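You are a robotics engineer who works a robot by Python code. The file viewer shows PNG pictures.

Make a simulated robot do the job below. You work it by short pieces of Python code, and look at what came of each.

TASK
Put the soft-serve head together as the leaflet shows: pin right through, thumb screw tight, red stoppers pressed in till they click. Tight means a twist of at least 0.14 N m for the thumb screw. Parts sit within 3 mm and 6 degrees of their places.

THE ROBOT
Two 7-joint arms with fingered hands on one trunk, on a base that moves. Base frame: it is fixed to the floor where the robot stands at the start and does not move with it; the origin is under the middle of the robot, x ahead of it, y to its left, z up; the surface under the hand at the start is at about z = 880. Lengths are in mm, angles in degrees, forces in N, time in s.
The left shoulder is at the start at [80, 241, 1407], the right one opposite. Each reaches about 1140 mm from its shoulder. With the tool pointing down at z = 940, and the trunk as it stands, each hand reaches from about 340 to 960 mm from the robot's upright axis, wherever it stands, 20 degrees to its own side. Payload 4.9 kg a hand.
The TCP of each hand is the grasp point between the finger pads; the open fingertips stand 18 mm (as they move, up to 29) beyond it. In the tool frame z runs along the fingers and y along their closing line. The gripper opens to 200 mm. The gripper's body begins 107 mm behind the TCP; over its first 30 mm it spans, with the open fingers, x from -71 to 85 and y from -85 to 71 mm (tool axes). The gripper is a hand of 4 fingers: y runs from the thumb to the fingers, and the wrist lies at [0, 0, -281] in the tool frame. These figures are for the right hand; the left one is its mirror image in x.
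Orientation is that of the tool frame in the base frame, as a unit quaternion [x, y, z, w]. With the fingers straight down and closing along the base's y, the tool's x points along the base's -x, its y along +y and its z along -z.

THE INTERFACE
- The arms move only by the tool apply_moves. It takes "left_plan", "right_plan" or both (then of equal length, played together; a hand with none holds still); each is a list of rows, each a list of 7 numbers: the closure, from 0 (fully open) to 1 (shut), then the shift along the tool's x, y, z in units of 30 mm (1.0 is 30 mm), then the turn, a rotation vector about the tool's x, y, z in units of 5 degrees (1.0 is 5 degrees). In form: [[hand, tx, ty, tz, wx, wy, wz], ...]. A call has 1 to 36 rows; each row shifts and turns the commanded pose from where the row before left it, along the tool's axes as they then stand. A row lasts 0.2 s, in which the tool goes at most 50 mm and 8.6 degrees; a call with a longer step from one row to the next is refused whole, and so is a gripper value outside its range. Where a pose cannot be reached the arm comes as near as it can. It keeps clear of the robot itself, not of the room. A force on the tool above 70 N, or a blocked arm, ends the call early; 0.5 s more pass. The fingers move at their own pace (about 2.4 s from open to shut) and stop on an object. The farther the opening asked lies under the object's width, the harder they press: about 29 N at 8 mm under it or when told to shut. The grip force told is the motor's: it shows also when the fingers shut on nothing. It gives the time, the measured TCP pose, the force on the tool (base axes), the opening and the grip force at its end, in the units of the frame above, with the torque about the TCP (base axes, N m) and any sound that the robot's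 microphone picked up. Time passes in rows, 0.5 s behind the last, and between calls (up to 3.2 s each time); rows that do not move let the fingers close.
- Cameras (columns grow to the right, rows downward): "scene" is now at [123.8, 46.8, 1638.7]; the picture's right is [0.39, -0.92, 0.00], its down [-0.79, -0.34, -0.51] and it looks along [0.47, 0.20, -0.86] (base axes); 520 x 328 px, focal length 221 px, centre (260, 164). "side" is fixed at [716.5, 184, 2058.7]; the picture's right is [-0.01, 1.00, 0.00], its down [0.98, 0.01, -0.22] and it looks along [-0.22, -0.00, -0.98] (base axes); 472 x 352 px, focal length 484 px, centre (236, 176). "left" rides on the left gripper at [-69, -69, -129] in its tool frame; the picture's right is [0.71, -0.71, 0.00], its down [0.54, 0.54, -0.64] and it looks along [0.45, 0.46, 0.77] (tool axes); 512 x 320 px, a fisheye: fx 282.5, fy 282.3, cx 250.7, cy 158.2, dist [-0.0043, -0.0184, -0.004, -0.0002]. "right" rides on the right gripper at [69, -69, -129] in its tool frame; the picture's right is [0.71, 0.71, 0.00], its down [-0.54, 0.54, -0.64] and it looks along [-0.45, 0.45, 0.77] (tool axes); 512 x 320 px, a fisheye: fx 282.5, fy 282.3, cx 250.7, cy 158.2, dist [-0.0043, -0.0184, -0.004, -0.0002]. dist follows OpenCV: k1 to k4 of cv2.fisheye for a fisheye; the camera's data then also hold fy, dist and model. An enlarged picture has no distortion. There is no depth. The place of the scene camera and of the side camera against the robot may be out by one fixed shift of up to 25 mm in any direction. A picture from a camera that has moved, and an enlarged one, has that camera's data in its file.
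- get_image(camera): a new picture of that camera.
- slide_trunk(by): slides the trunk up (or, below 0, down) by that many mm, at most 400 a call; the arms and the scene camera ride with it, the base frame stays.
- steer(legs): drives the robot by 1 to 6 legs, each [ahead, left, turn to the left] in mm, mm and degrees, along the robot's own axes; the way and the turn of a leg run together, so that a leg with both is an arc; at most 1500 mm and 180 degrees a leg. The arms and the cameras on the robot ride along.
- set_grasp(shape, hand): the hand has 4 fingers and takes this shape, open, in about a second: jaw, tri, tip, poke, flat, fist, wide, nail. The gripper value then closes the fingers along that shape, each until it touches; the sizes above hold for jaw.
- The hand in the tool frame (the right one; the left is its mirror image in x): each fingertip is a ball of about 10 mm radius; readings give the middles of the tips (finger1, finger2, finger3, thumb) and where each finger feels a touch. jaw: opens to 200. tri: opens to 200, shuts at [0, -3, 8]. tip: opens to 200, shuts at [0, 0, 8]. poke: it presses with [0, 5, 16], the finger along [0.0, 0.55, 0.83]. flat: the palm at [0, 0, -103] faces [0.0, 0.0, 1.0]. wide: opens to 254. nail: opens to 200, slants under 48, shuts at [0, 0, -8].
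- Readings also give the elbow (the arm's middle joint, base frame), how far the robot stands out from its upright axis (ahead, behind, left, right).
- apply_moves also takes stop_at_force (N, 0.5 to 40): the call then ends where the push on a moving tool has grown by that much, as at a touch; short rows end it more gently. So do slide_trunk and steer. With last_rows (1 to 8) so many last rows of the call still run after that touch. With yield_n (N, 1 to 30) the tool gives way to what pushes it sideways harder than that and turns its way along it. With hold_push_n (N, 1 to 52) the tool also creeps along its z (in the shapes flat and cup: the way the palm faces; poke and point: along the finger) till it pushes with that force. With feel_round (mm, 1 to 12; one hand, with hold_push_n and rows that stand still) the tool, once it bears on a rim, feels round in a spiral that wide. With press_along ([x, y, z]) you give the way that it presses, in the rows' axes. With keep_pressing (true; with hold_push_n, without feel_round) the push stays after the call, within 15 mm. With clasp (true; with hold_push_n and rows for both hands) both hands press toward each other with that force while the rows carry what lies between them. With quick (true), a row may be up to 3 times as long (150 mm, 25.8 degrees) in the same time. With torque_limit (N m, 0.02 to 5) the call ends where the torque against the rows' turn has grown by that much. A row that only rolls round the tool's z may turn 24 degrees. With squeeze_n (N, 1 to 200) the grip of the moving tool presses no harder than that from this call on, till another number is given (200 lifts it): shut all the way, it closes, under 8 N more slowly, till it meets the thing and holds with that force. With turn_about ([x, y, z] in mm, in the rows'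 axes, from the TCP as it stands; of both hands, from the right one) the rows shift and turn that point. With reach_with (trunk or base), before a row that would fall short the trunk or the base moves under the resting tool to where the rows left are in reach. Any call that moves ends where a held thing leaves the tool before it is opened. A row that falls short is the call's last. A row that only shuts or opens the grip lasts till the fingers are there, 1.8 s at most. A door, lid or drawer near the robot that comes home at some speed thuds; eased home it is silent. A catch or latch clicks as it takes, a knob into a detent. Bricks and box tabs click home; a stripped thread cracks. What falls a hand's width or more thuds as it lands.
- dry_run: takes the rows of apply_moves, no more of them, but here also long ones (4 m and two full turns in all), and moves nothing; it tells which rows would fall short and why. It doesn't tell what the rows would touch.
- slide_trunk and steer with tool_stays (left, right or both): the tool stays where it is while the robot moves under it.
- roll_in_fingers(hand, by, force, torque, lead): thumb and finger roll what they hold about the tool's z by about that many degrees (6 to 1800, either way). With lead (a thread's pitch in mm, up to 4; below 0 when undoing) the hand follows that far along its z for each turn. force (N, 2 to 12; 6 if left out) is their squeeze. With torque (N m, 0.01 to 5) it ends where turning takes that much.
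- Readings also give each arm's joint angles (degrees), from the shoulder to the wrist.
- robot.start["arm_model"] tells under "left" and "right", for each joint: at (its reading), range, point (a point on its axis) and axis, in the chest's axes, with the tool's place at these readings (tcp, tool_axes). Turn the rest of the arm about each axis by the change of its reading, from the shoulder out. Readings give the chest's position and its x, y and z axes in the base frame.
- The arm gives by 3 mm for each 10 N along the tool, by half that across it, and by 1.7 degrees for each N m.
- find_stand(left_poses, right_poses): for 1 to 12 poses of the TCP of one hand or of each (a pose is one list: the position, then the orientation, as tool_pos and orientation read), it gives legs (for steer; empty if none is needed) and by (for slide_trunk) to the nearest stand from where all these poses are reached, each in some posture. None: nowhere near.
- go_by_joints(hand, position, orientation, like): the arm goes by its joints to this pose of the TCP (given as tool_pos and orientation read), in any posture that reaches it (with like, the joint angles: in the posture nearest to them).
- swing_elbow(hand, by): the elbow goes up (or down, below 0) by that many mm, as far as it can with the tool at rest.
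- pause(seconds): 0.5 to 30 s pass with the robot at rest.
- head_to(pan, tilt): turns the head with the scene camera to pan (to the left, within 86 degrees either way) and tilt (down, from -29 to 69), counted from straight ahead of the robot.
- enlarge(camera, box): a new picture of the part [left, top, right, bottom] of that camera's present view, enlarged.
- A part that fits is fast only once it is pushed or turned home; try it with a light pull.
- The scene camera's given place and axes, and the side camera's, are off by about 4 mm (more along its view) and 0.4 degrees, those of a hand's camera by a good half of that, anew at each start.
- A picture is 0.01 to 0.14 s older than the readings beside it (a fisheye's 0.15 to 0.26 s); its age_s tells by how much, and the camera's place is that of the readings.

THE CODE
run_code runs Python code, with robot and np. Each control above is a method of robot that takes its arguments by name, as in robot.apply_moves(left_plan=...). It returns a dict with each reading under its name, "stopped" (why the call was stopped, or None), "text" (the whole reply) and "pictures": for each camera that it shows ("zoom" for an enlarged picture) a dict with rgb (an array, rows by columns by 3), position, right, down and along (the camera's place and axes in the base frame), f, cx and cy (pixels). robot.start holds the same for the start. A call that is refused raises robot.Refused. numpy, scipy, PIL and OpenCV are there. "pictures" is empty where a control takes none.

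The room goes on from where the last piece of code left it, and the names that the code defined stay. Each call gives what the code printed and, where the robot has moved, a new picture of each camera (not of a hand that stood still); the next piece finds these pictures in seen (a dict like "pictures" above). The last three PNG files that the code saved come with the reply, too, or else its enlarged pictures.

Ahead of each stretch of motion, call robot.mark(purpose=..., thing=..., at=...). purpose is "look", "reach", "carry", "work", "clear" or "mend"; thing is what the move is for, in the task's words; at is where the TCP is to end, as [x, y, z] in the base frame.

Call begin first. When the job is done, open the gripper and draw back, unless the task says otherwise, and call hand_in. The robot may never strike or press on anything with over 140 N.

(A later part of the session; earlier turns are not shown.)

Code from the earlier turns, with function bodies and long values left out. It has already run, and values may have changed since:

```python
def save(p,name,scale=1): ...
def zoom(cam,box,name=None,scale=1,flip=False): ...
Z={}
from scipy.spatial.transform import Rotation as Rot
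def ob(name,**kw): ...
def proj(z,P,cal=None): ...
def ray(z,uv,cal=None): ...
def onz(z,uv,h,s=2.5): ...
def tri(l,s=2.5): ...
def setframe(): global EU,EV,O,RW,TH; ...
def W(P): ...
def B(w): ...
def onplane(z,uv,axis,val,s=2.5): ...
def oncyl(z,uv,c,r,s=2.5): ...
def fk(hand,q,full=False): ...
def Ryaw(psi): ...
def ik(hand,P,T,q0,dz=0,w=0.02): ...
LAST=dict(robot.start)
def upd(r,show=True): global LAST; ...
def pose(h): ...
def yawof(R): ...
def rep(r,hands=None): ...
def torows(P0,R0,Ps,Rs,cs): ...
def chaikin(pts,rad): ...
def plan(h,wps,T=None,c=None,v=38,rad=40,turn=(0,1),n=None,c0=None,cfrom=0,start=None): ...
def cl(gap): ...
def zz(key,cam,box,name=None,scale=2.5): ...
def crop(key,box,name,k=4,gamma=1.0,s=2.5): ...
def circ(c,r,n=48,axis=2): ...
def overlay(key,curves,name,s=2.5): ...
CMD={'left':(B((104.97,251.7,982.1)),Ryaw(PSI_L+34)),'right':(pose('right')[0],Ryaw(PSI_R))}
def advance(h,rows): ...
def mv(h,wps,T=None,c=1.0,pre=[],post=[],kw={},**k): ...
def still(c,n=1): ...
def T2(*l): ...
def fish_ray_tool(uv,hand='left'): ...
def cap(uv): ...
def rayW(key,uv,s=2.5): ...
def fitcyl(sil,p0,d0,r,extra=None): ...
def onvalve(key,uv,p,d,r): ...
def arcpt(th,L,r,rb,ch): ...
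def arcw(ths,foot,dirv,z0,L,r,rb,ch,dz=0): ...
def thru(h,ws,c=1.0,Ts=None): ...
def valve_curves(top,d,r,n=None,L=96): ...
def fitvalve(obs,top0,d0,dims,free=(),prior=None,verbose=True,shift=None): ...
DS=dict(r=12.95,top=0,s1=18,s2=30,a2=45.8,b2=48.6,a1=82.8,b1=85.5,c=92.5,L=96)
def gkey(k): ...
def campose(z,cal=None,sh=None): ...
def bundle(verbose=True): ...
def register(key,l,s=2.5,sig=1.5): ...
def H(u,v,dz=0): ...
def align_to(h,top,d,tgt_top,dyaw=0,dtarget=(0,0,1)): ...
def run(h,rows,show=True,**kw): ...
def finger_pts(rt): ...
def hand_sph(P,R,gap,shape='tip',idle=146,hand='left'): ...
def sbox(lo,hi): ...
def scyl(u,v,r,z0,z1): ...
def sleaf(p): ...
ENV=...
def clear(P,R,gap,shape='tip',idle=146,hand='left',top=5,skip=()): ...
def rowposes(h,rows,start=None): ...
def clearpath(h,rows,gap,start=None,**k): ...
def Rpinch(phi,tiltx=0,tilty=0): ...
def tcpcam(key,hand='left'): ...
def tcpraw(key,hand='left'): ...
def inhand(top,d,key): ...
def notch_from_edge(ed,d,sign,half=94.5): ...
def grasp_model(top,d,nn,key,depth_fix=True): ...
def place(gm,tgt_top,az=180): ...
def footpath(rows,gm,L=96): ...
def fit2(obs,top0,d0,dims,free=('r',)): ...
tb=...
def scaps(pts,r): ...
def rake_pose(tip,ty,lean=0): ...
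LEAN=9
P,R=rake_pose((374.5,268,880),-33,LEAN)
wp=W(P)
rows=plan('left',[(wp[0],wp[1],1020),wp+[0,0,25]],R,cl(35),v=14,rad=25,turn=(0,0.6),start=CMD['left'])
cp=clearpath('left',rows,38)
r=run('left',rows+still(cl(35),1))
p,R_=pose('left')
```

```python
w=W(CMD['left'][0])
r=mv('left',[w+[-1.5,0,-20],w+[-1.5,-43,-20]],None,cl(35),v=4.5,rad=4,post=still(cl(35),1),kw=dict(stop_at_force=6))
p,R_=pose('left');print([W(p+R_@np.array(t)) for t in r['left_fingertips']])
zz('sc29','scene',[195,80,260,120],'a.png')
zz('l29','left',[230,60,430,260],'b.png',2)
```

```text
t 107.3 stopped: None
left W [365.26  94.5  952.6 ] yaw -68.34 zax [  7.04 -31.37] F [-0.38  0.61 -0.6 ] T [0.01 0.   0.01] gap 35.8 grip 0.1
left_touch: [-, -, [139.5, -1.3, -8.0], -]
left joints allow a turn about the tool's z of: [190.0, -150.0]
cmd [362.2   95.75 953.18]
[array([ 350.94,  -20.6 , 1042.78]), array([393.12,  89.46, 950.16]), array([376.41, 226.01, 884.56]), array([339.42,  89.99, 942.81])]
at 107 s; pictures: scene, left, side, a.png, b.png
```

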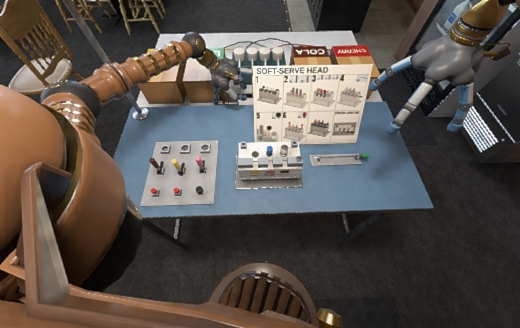

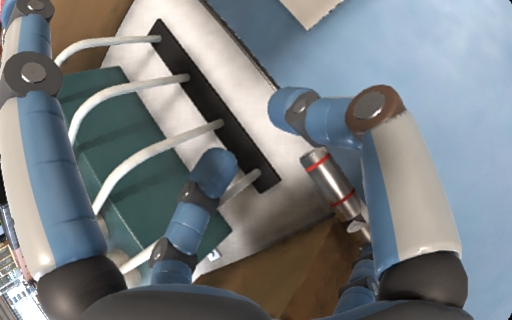

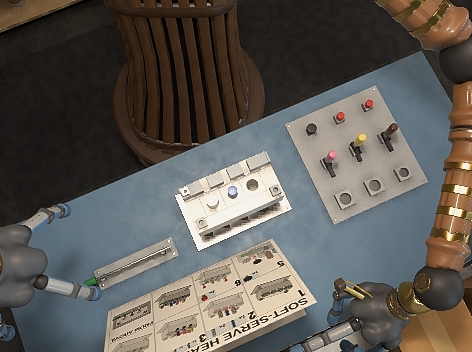

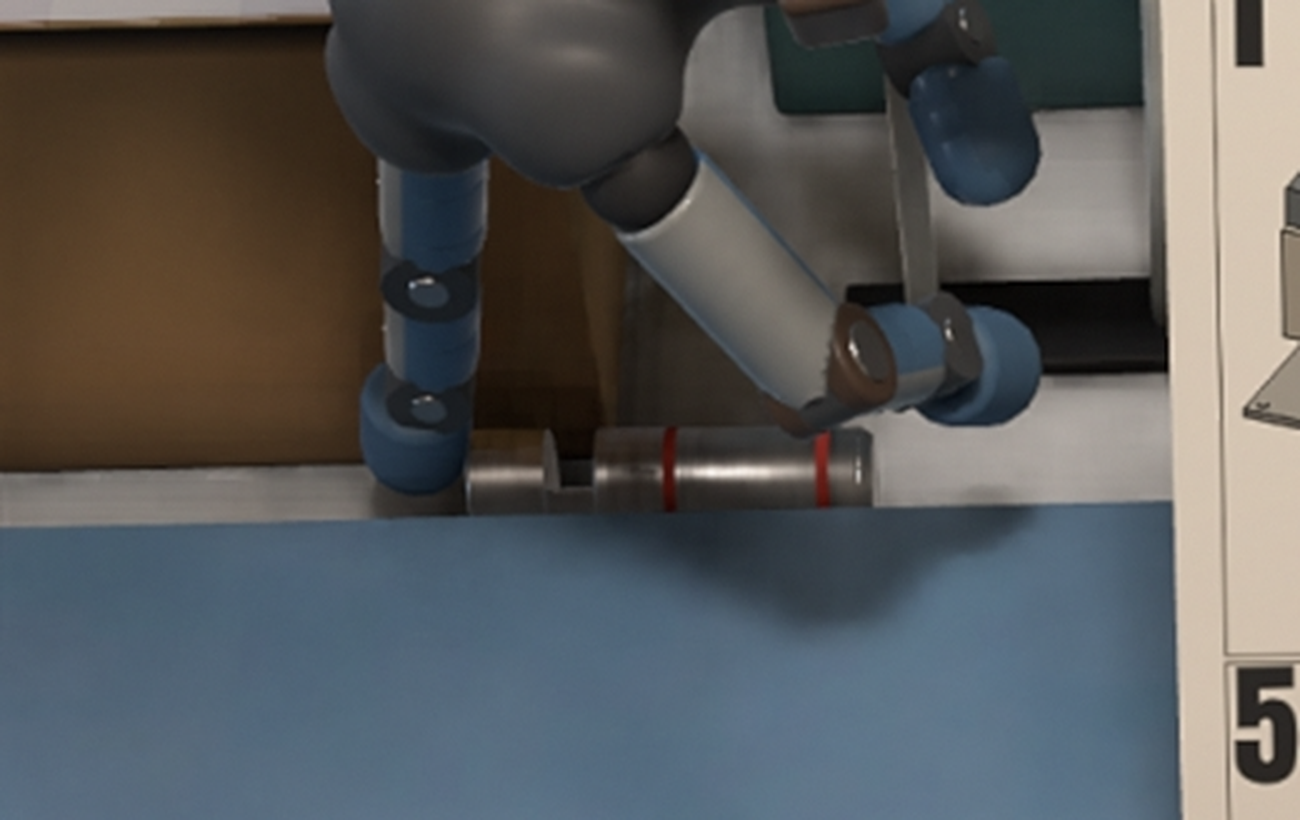

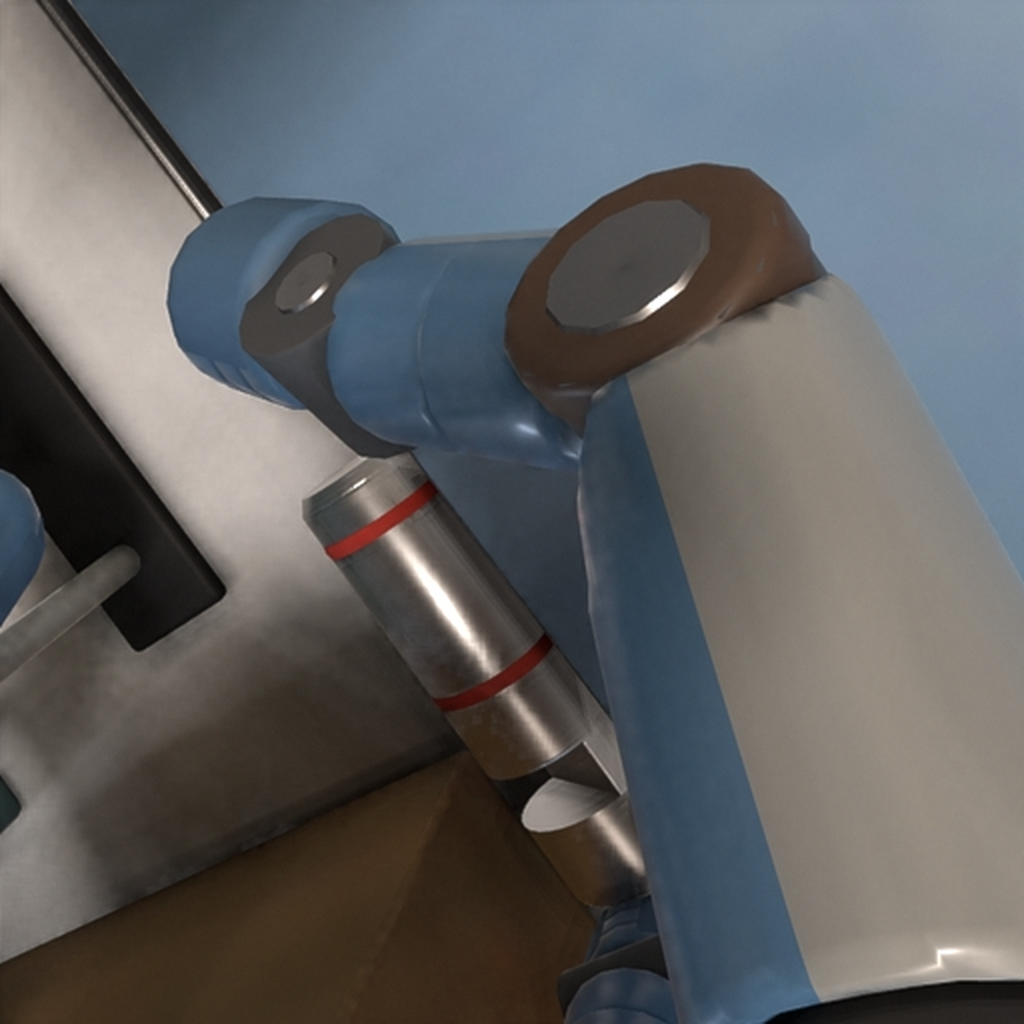

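```python
w=W(CMD['left'][0]);RL=Rpinch(-90,0,-1)
rows=plan('left',[w+[0,8,30],(368,150,1060),(373,205,1045),(373,167,1035),(373,167,960)],RL,cl(114),v=17,rad=[10,30,18,18],turn=(0.2,0.66),start=CMD['left'],c0=cl(35),cfrom=0.3)
cp=clearpath('left',rows[:10],35);print(len(rows),cp);cp=clearpath('left',rows[7:],114);print(cp)
print(robot.dry_run(left_plan=rows)['text'])
print(clear(B((373,167,893)),RL,114,top=6),clear(B((373,167,893)),RL,94,idle=130,top=6))
```

```text
32 [(-17.6, 'lime', 2, 9), (-1.4, 'leaf', 3, 9), (4.5, 'table', 2, 0), (11.2, 'counter', 2, 0), (23.5, 'tubes', 0, 0), (51.2, 'tubes2', 0, 0)]
[(-46.9, 'lime', 2, 4), (-13.2, 'leaf', 3, 4), (-1.7, 'teal', 2, 15), (2.3, 'tubes', 0, 0), (7.9, 'table', 2, 0), (18.2, 'counter', 2, 0)]
every row is in reach
left fingertips at the last pose, as now bent (base frame): [[658.0, 432.0, 974.0], [801.0, 468.0, 951.0], [924.0, 553.0, 970.0], [779.0, 517.0, 950.0]]
[(4.0, 'table', 0), (5.8, 'lime', 4), (9.5, 'counter', 0), (9.5, 'teal', 2), (29.2, 'tubes', 4), (36.3, 'bracket', 2)] [(2.8, 'table', 3), (5.8, 'lime', 4), (9.5, 'counter', 0), (13.2, 'teal', 2), (29.2, 'tubes', 4), (38.5, 'blackplate', 0)]
at 107 s; pictures: scene, side
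```

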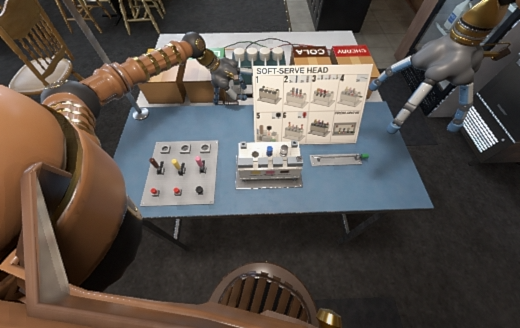

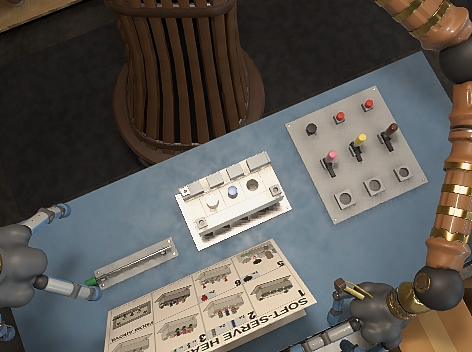

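```python
from scipy.spatial.transform import Slerp
from scipy.ndimage import gaussian_filter1d
def keyplan(h,keys,v=25,wmax=8.0,sm=0.7,start=None,c0=None):
    P0,R0=start or CMD[h]
    Ps=[P0]+[B(k[0]) for k in keys];Rs=[R0]+[k[1] for k in keys];cs=[keys[0][2]]+[k[2] for k in keys]
    dur=[max(np.linalg.norm(Ps[i+1]-Ps[i])/(keys[i][3] if len(keys[i])>3 else v),np.degrees(Rot.from_matrix(Rs[i].T@Rs[i+1]).magnitude())/wmax,0.3) for i in range(len(keys))]
    T=np.r_[0,np.cumsum(dur)];pad=2.5*sm;n=int(np.ceil(T[-1]+2*pad*0.7))
    tt=np.linspace(-pad-2,T[-1]+pad+2,2000);tc=np.clip(tt,0,T[-1]);dt=tt[1]-tt[0]
    pos=np.array([np.interp(tc,T,np.array(Ps)[:,k]) for k in range(3)]).T
    q=Slerp(T,Rot.from_matrix(np.array(Rs)))(tc).as_quat()
    for i in range(1,len(q)):
        if q[i]@q[i-1]<0:q[i]*=-1
    pos=gaussian_filter1d(pos,sm/dt,axis=0,mode='nearest');q=gaussian_filter1d(q,sm/dt,axis=0,mode='nearest')
    ts=np.linspace(-pad*0.7,T[-1]+pad*0.7,n+1)[1:];ii=[np.abs(tt-t).argmin() for t in ts]
    PP=[pos[i] for i in ii];RR=[Rot.from_quat(q[i]).as_matrix() for i in ii];PP[-1]=Ps[-1];RR[-1]=Rs[-1]
    cc=[keys[min(np.searchsorted(T,max(t,1e-6))-1,len(keys)-1)][2] for t in ts]
    return torows(P0,R0,PP,RR,cc)
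def clearpath(h,rows,gap=None,start=None,g0=None,**k):
    best={};g=LAST[h+'_finger_gap'] if g0 is None else g0
    for i,(p,R) in enumerate(rowposes(h,rows,start)):
        tg=200*(1-rows[i][0]);g=g+np.clip(tg-g,-16,16)
        for d_,n,f in clear(p,R,gap if gap is not None else g,hand=h,top=99,**k):
            if n not in best or d_<best[n][0]: best[n]=(d_,n,f,i)
    return sorted(best.values())[:6]
keys=[(w+[0,5,25],CMD['left'][1],cl(35),12),((372,205,1035),Rpinch(0,0,-5),cl(35)),((373,205,1035),Rpinch(-60,0,-1),cl(114)),((373,168,1032),RL,cl(114)),((373,168,960),RL,cl(114),18)]
rows=keyplan('left',keys,v=25)
cp=clearpath('left',rows);print(len(rows),cp);assert cp[0][0]>3
robot.mark(purpose='mend',thing='silver valve',at=B((373,167,893)).tolist())
r=run('left',rows+still(cl(114),1))
p,R_=pose('left');print([W(p+R_@np.array(t)) for t in r['left_fingertips']])
zz('l30','left',[140,10,370,220],'a.png')
zz('sc30','scene',[185,70,265,125],'b.png')
```

```text
25 [(4.5, 'table', 2, 0), (6.1, 'lime', 2, 24), (9.7, 'leaf', 3, 10), (10.5, 'teal', 2, 21), (11.6, 'counter', 2, 0), (23.7, 'tubes', 0, 0)]
t 112.8 stopped: None
left W [373.05 167.77 957.7 ] yaw -155.51 zax [-1.24 -0.32] F [ 0.46 -0.43 -0.2 ] T [-0.01  0.05  0.  ] gap 114.0 grip 0.1
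left joints allow a turn about the tool's z of: [120.0, -220.0]
cmd [373. 168. 960.]
[array([227.07, 167.99, 974.27]), array([372.96, 100.92, 949.87]), array([518.78, 168.29, 966.64]), array([372.69, 234.72, 949.64])]
at 113 s; pictures: scene, left, side, a.png, b.png
```

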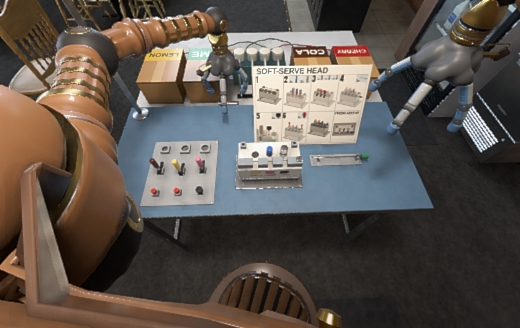

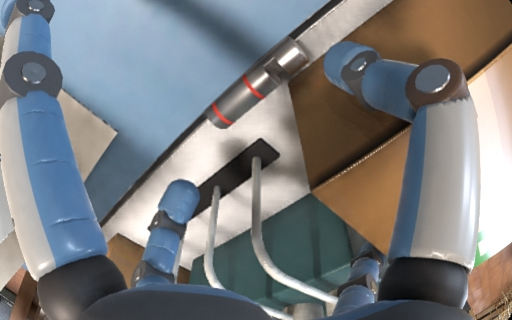

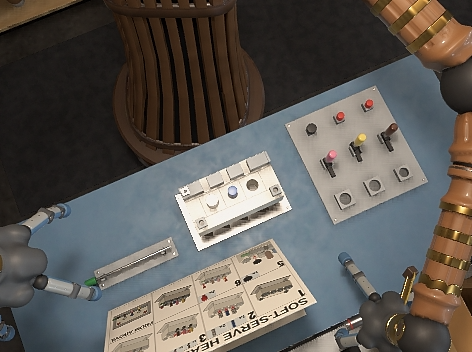

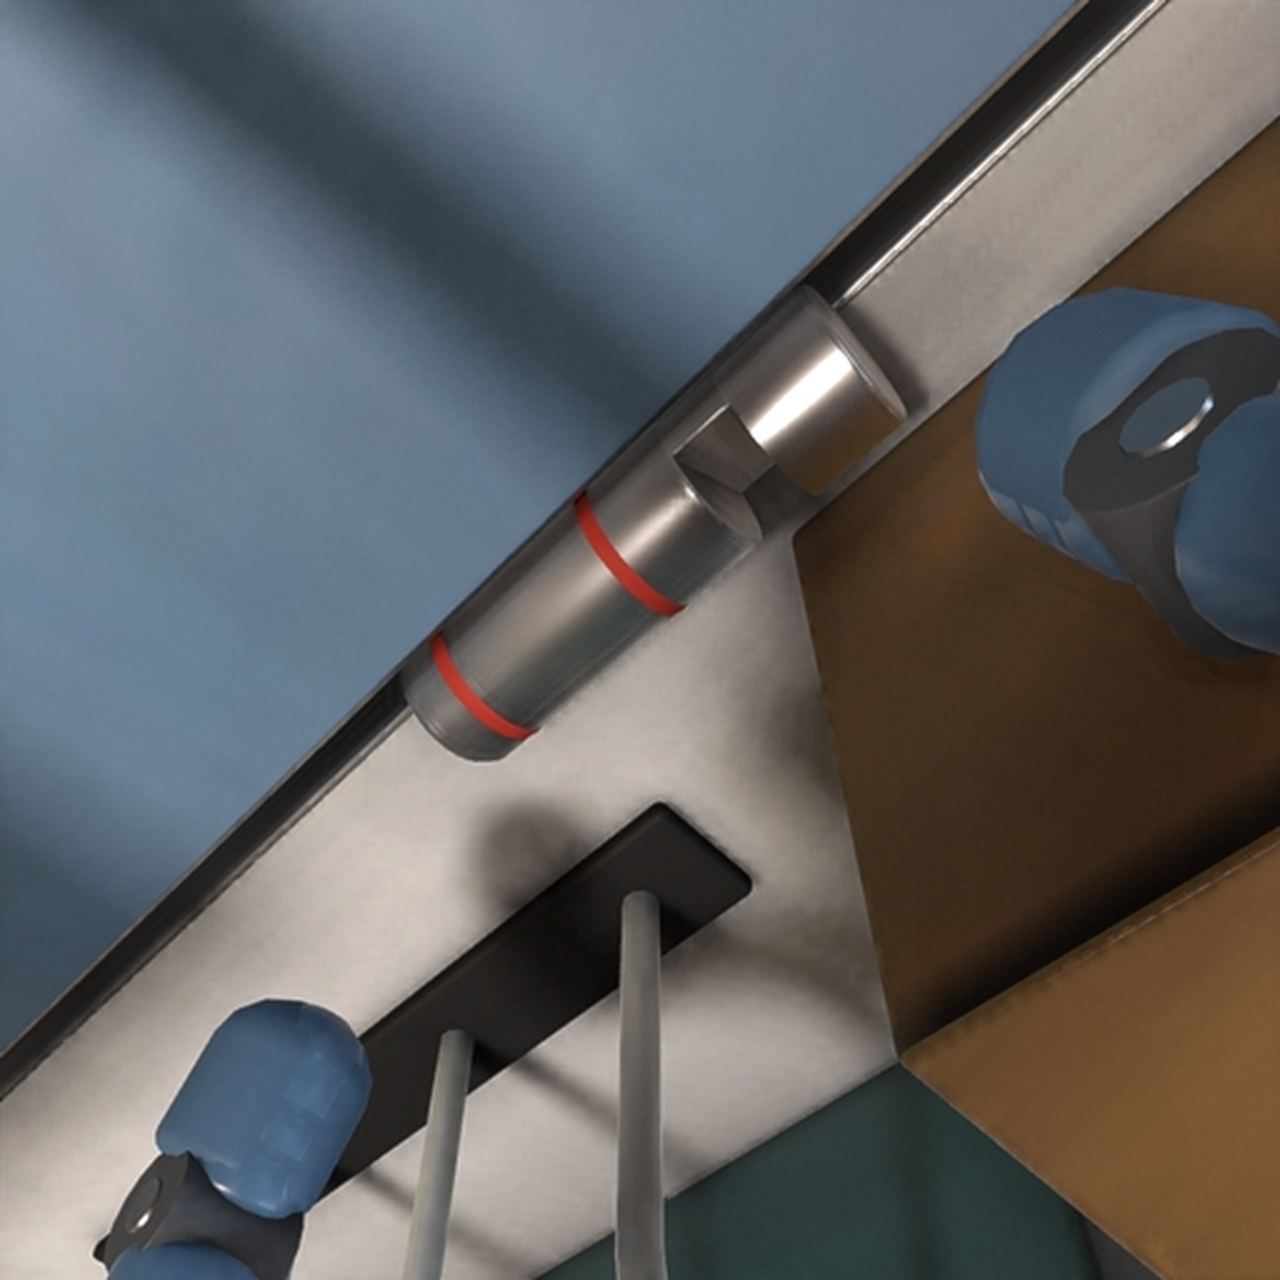

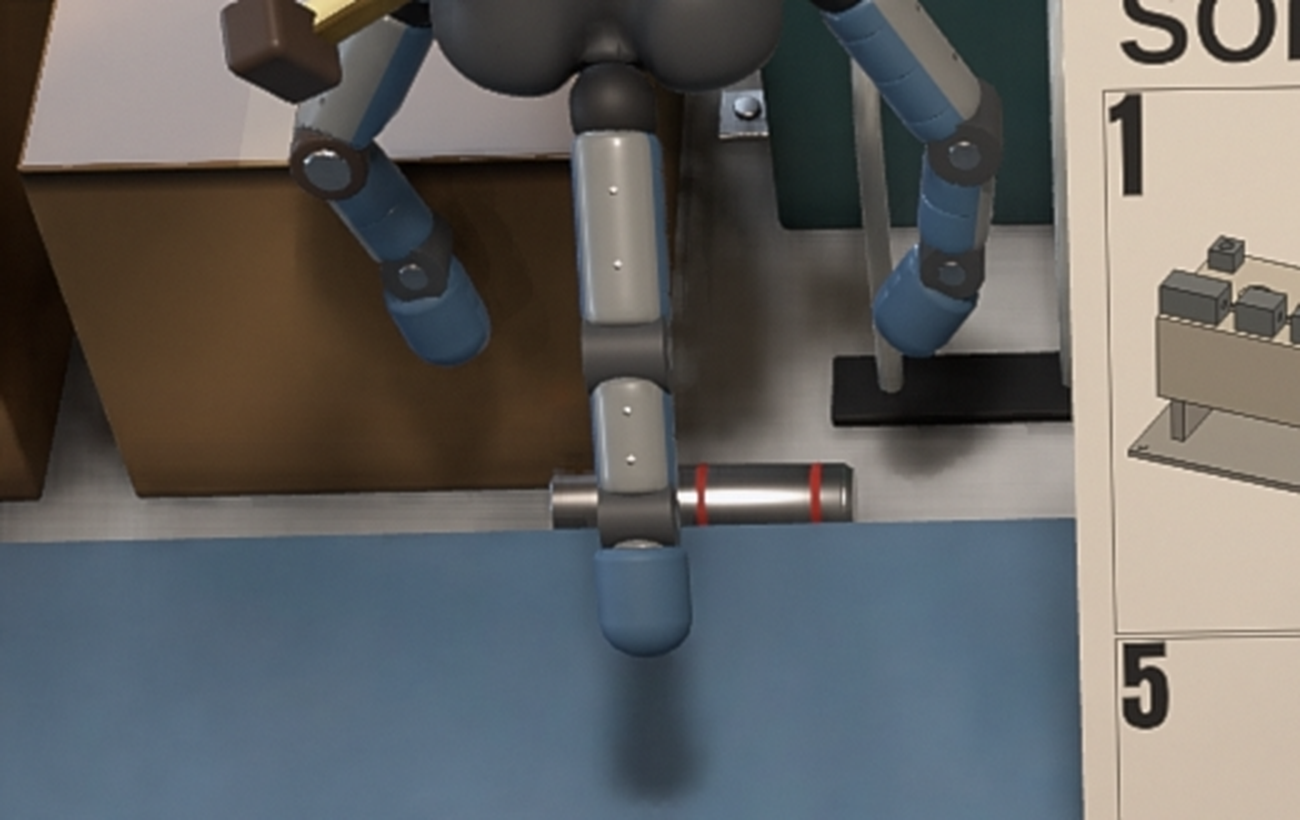

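```python
o={'l30':dict(sil=[(510,752),(600,678),(720,577),(860,460)],top=[(865,380),(835,335),(895,412)],s2=[(690,495),(720,530),(750,547)],a2=[(625,565),(595,520),(660,598)],b2=[(612,573),(583,530),(650,608)],a1=[(475,697),(450,665),(505,722)],b1=[(465,705),(440,672),(495,730)])}
top,d,_=fitvalve(o,(374,215,877.5),(0,1,0),DS,prior=lambda t,d:[(t[2]-877.5)/0.05,d[2]/0.0005])
print(top-48*d,tcpcam('l30'),tcpraw('l30'),'box',onplane(Z['l30'],(793,540),2,864.5),'edge',onplane(Z['l30'],(1075,0),2,883),onplane(Z['l30'],(0,1058),2,883))
s,v=onvalve('l30',(700,430),top,d,12.78);print(v,np.degrees(np.arctan2(v[2],v[0])))
```

```text
rms 0.35867190398132826 top [373.59 215.61 877.49] d [ 2.26 99.97  0.02] {} shifts []
[372.5  167.62 877.48] [370.89 166.74 957.91] [372.37 167.4  957.12] box [395.18 186.17 864.5 ] edge [356.61 263.16 883.  ] [358.09 -16.03 883.  ]
[-10.     0.22   7.95] 141.52056658583726
at 113 s; pictures: none, as the robot has not moved
```

```python
r=mv('left',[(373.5,168,915)],None,cl(114),v=14,kw=dict(stop_at_force=4))
e=W(pose('left')[0])-W(CMD['left'][0]);print(e)
if not r['stopped']:
    r=mv('left',[(373.5,168,891.5-0.7*e[2])],None,cl(114),v=4,kw=dict(stop_at_force=3))
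p,R_=pose('left');print([W(p+R_@np.array(t)) for t in r['left_fingertips']])
zz('l31','left',[130,30,380,240],'a.png')
zz('sc31','scene',[185,75,265,130],'b.png')
print(tcpraw('l31'))
```

```text
t 115.1 stopped: None
left W [372.63 166.86 912.4 ] yaw -155.51 zax [-1.24 -0.32] F [-0.08 -0.18 -0.3 ] T [0.02 0.01 0.01] gap 114.0 grip 0.0
left joints allow a turn about the tool's z of: [120.0, -220.0]
cmd [373.5 168.  915. ]
[-0.87 -1.14 -2.6 ]
t 117.0 stopped: None
left W [373.94 166.59 891.  ] yaw -155.51 zax [-1.24 -0.32] F [-1.17  0.09 -0.2 ] T [ 0.   -0.01  0.01] gap 114.0 grip 0.1
left joints allow a turn about the tool's z of: [110.0, -220.0]
cmd [373.5  168.   893.32]
[array([227.97, 166.81, 907.57]), array([373.85,  99.75, 883.17]), array([519.67, 167.11, 899.94]), array([373.59, 233.55, 882.94])]
[373.6  168.16 893.52]
at 117 s; pictures: scene, left, side, a.png, b.png
```

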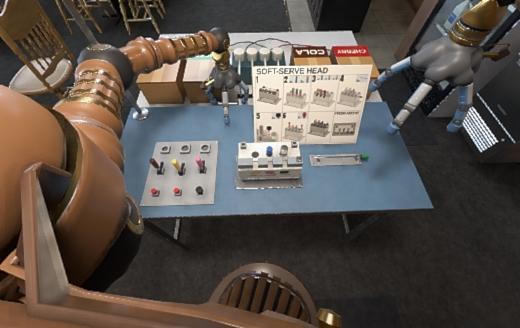

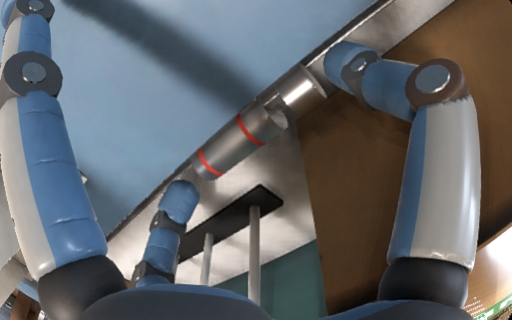

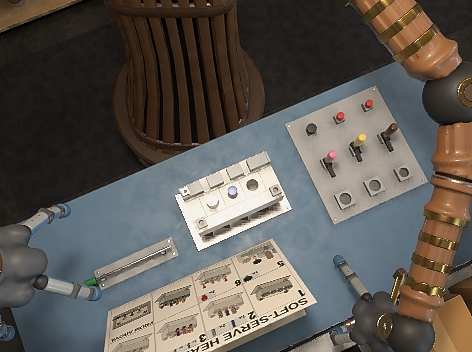

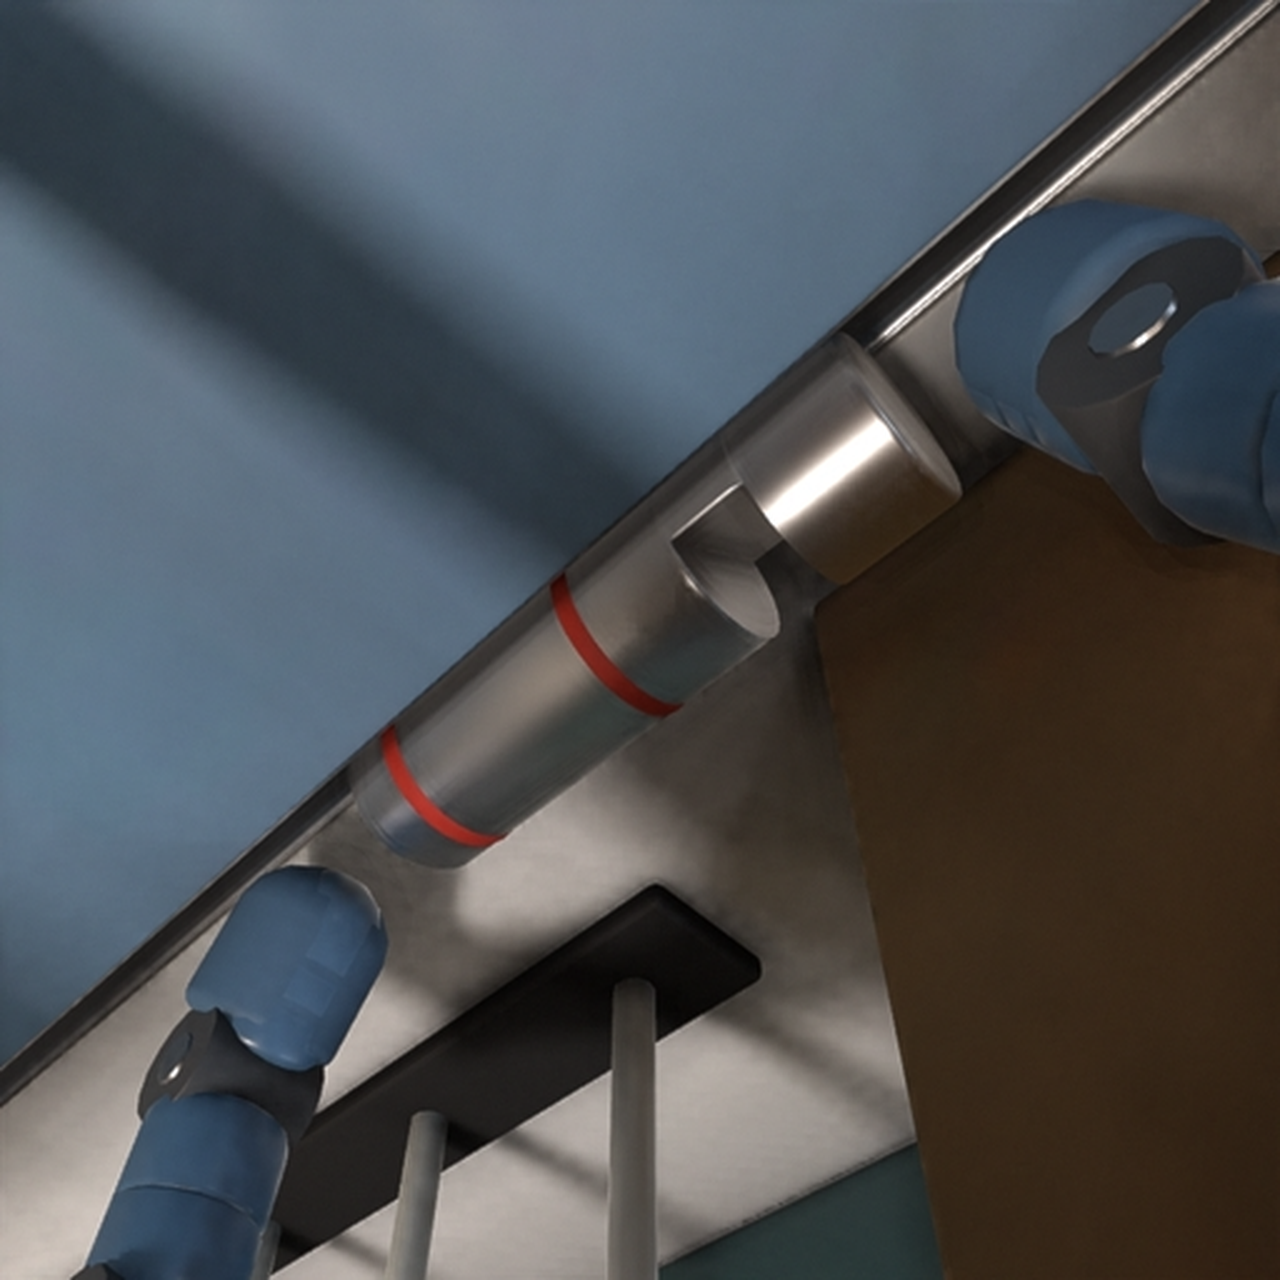

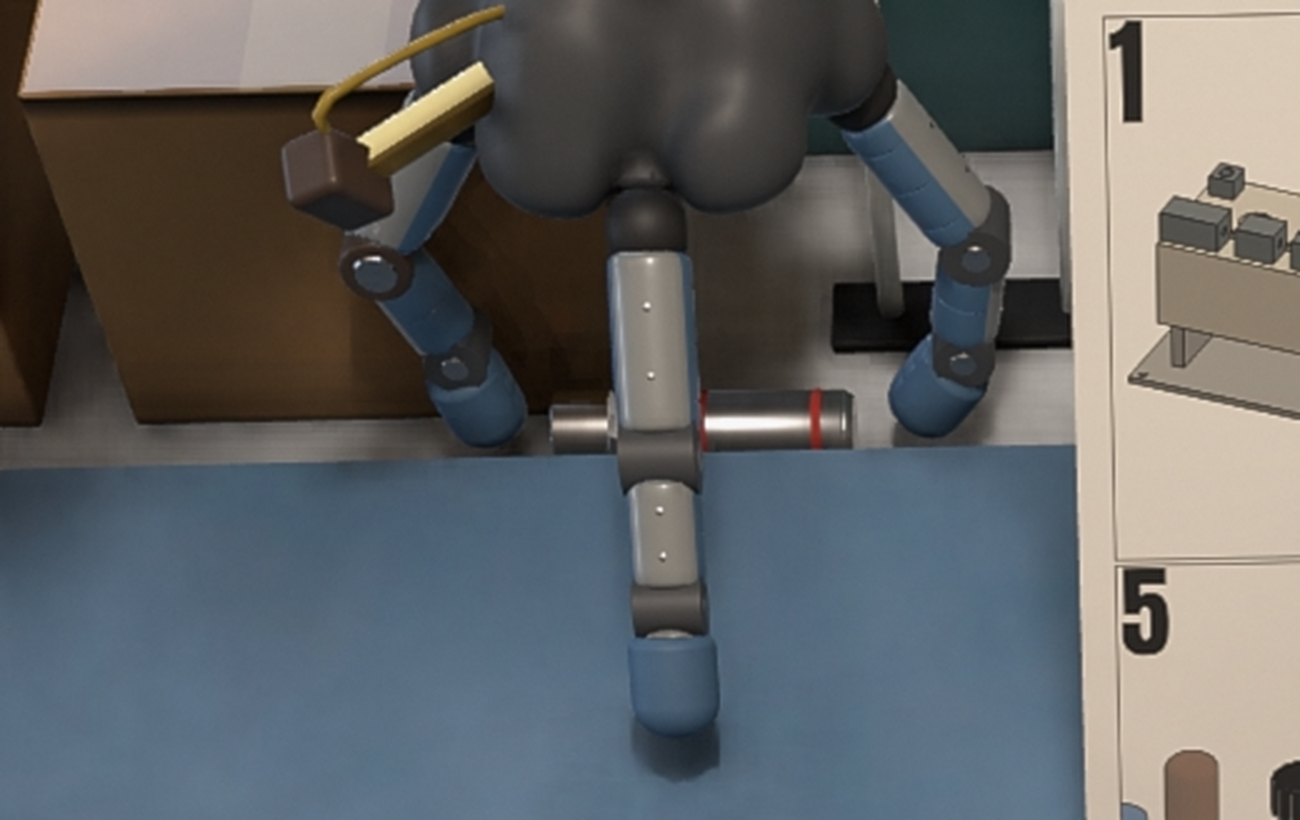

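```python
w=W(CMD['left'][0])
r=mv('left',[w+[0,0,-1.2]],None,cl(114),n=1,post=still(1,3),kw=dict(squeeze_n=4))
print(r['left_fingertips'])
zz('l32','left',[130,30,380,240],'a.png',2)
if r['left_finger_gap']>85:
    w=W(CMD['left'][0])
    r=mv('left',[w+[0,0,9]],None,1,v=4,post=still(1,4))
    print(r['left_fingertips'])
    zz('l33','left',[130,30,380,240],'b.png',2)
```

```text
t 118.9 stopped: None
left W [374.27 166.11 890.8 ] yaw -155.40 zax [-1.24 -0.32] F [-0.36 -0.06  0.1 ] T [-0.    0.01  0.  ] gap 90.0 grip 4.1
left_mean force: [-0.02, 0.39, -0.02]
left_touch: [-, [0.1, 48.0, 7.6], -, [0.0, -47.1, 7.9]]
right_mean force: [0.05, 0.22, 0.28]
left joints allow a turn about the tool's z of: [110.0, -220.0]
cmd [373.5  168.   892.12]
[[-130.2, -0.5, -0.6], [0.3, 56.2, 8.5], [130.8, 0.6, -1.2], [-0.6, -54.8, 8.2]]
t 120.4 stopped: None
left W [375.12 167.26 900.1 ] yaw -155.40 zax [-1.24 -0.32] F [-0.35  0.93 -1.7 ] T [ 0.01  0.   -0.01] gap 89.6 grip 3.5
left_mean force: [0.04, -0.27, -1.28]
left_touch: [-, [-0.2, 47.4, 8.8], -, [-0.1, -46.6, 8.4]]
right_mean force: [-0.2, 0.08, 0.15]
left joints allow a turn about the tool's z of: [110.0, -220.0]
cmd [373.5  168.   901.12]
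[[-127.8, -0.4, -0.4], [0.3, 56.2, 8.5], [130.8, 0.6, -1.2], [-0.6, -54.8, 8.2]]
at 120 s; pictures: scene, left, side, a.png, b.png
```

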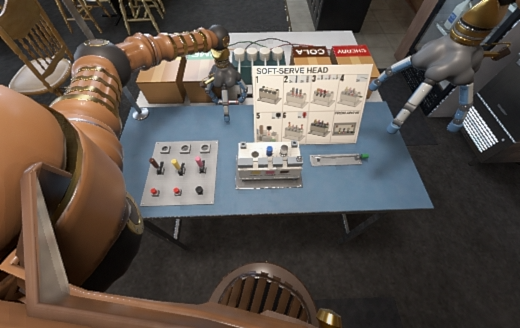

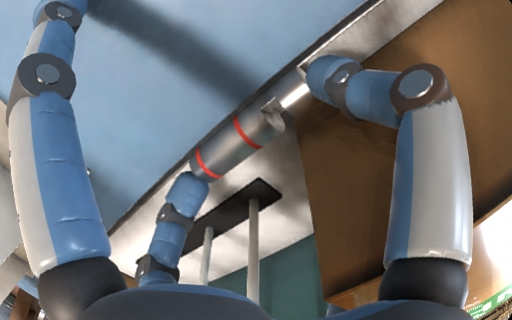

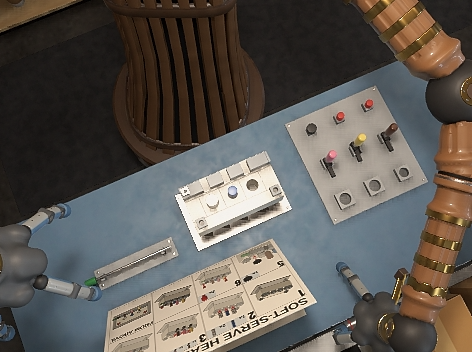

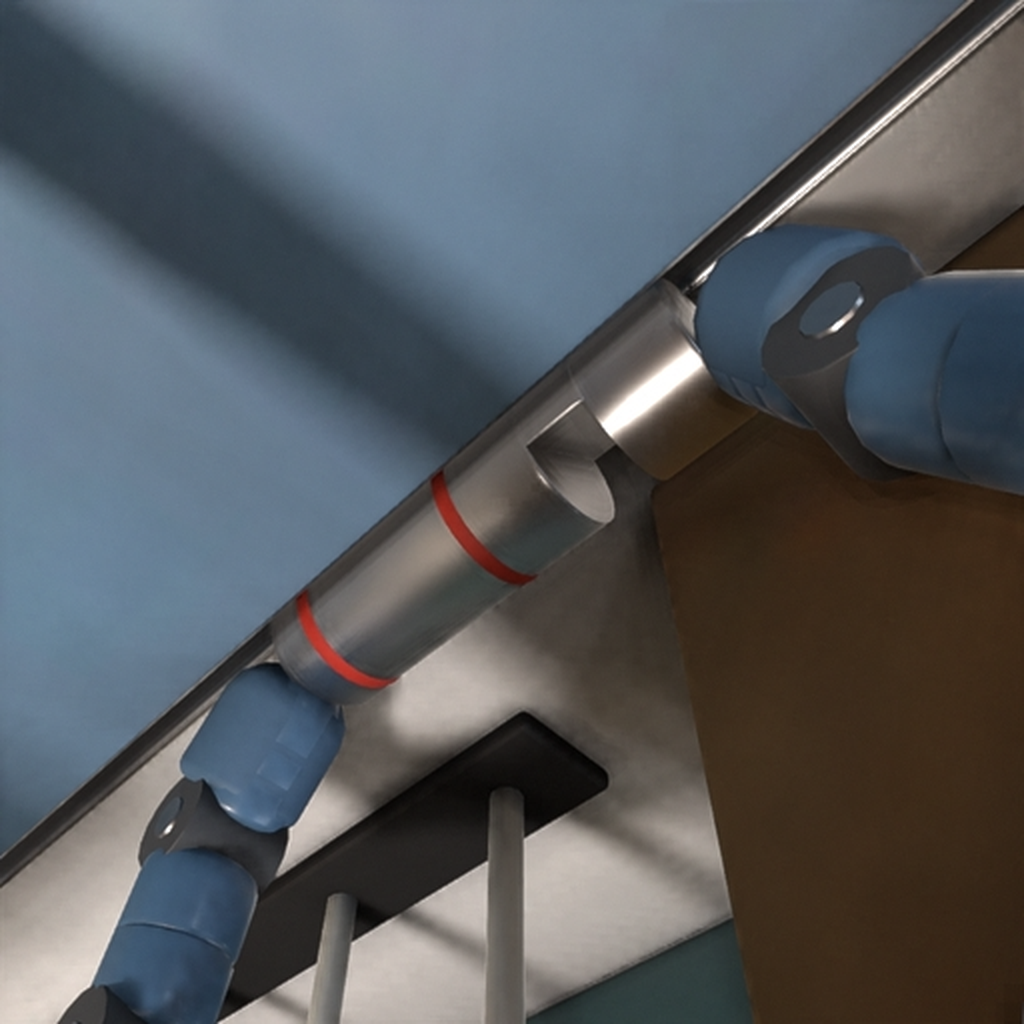

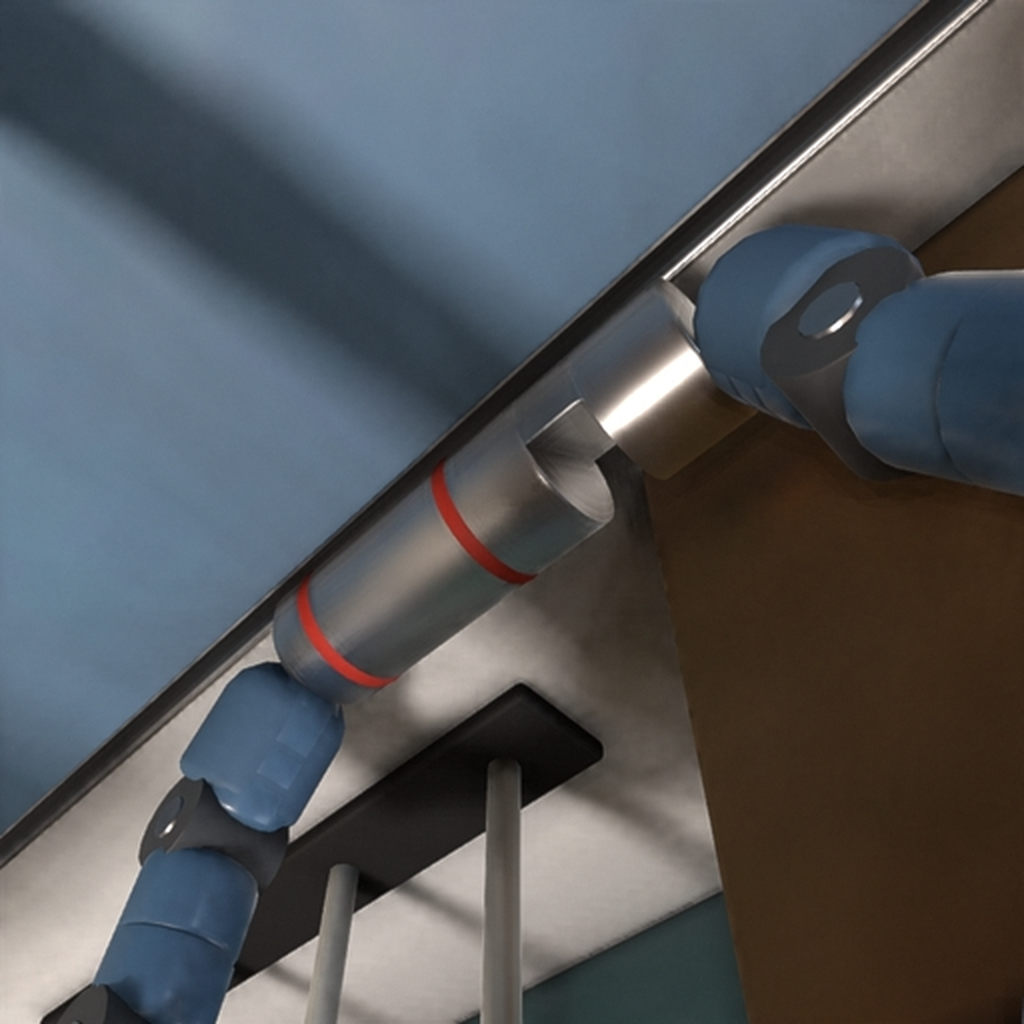

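```python
rows=plan('left',[(373.5,168,925),(250,168,925),(250,168,914)],None,1,v=12,rad=[8,9],start=CMD['left'])
print(len(rows),clearpath('left',rows,92,idle=130))
robot.mark(purpose='mend',thing='silver valve',at=B((250,168,910)).tolist())
r=run('left',rows)
r=mv('left',[(250,168,907)],None,1,v=1.5,kw=dict(stop_at_force=1.5))
zz('l34','left',[130,30,380,240],'a.png',2)
```

```text
17 [(5.0, 'lime', 2, 0), (8.9, 'table', 1, 0), (13.8, 'teal', 2, 0), (20.1, 'counter', 0, 0), (23.2, 'leaf', 0, 8), (35.0, 'tubes', 4, 0)]
t 124.1 stopped: None
left W [249.76 166.59 913.5 ] yaw -155.40 zax [-1.24 -0.32] F [-0.12 -0.5  -0.9 ] T [ 0.01 -0.04  0.  ] gap 89.6 grip 4.5
left_touch: [-, [0.3, 48.2, 8.0], -, [0.3, -47.1, 7.4]]
left joints allow a turn about the tool's z of: [130.0, -210.0]
cmd [250. 168. 914.]
t 125.5 stopped: stopped in row 5 (left hand): the force on the tool changed by as much as was asked; the commanded pose now lies on the row's line, as far along as the tool got
left W [250.39 168.94 911.2 ] yaw -155.40 zax [-1.27 -0.43] F [-0.63  0.07 -1.5 ] T [0.06 0.02 0.02] gap 89.6 grip 4.4
left_touch: [-, [0.2, 48.0, 7.2], -, [0.2, -47.1, 7.8]]
left joints allow a turn about the tool's z of: [130.0, -210.0]
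stopped in row 5 (left hand): the force on the tool changed by as much as was asked; the commanded pose now lies on the row's line, as far along as the tool got
cmd [250.  168.  911.2]
at 126 s; pictures: scene, left, side, a.png
```

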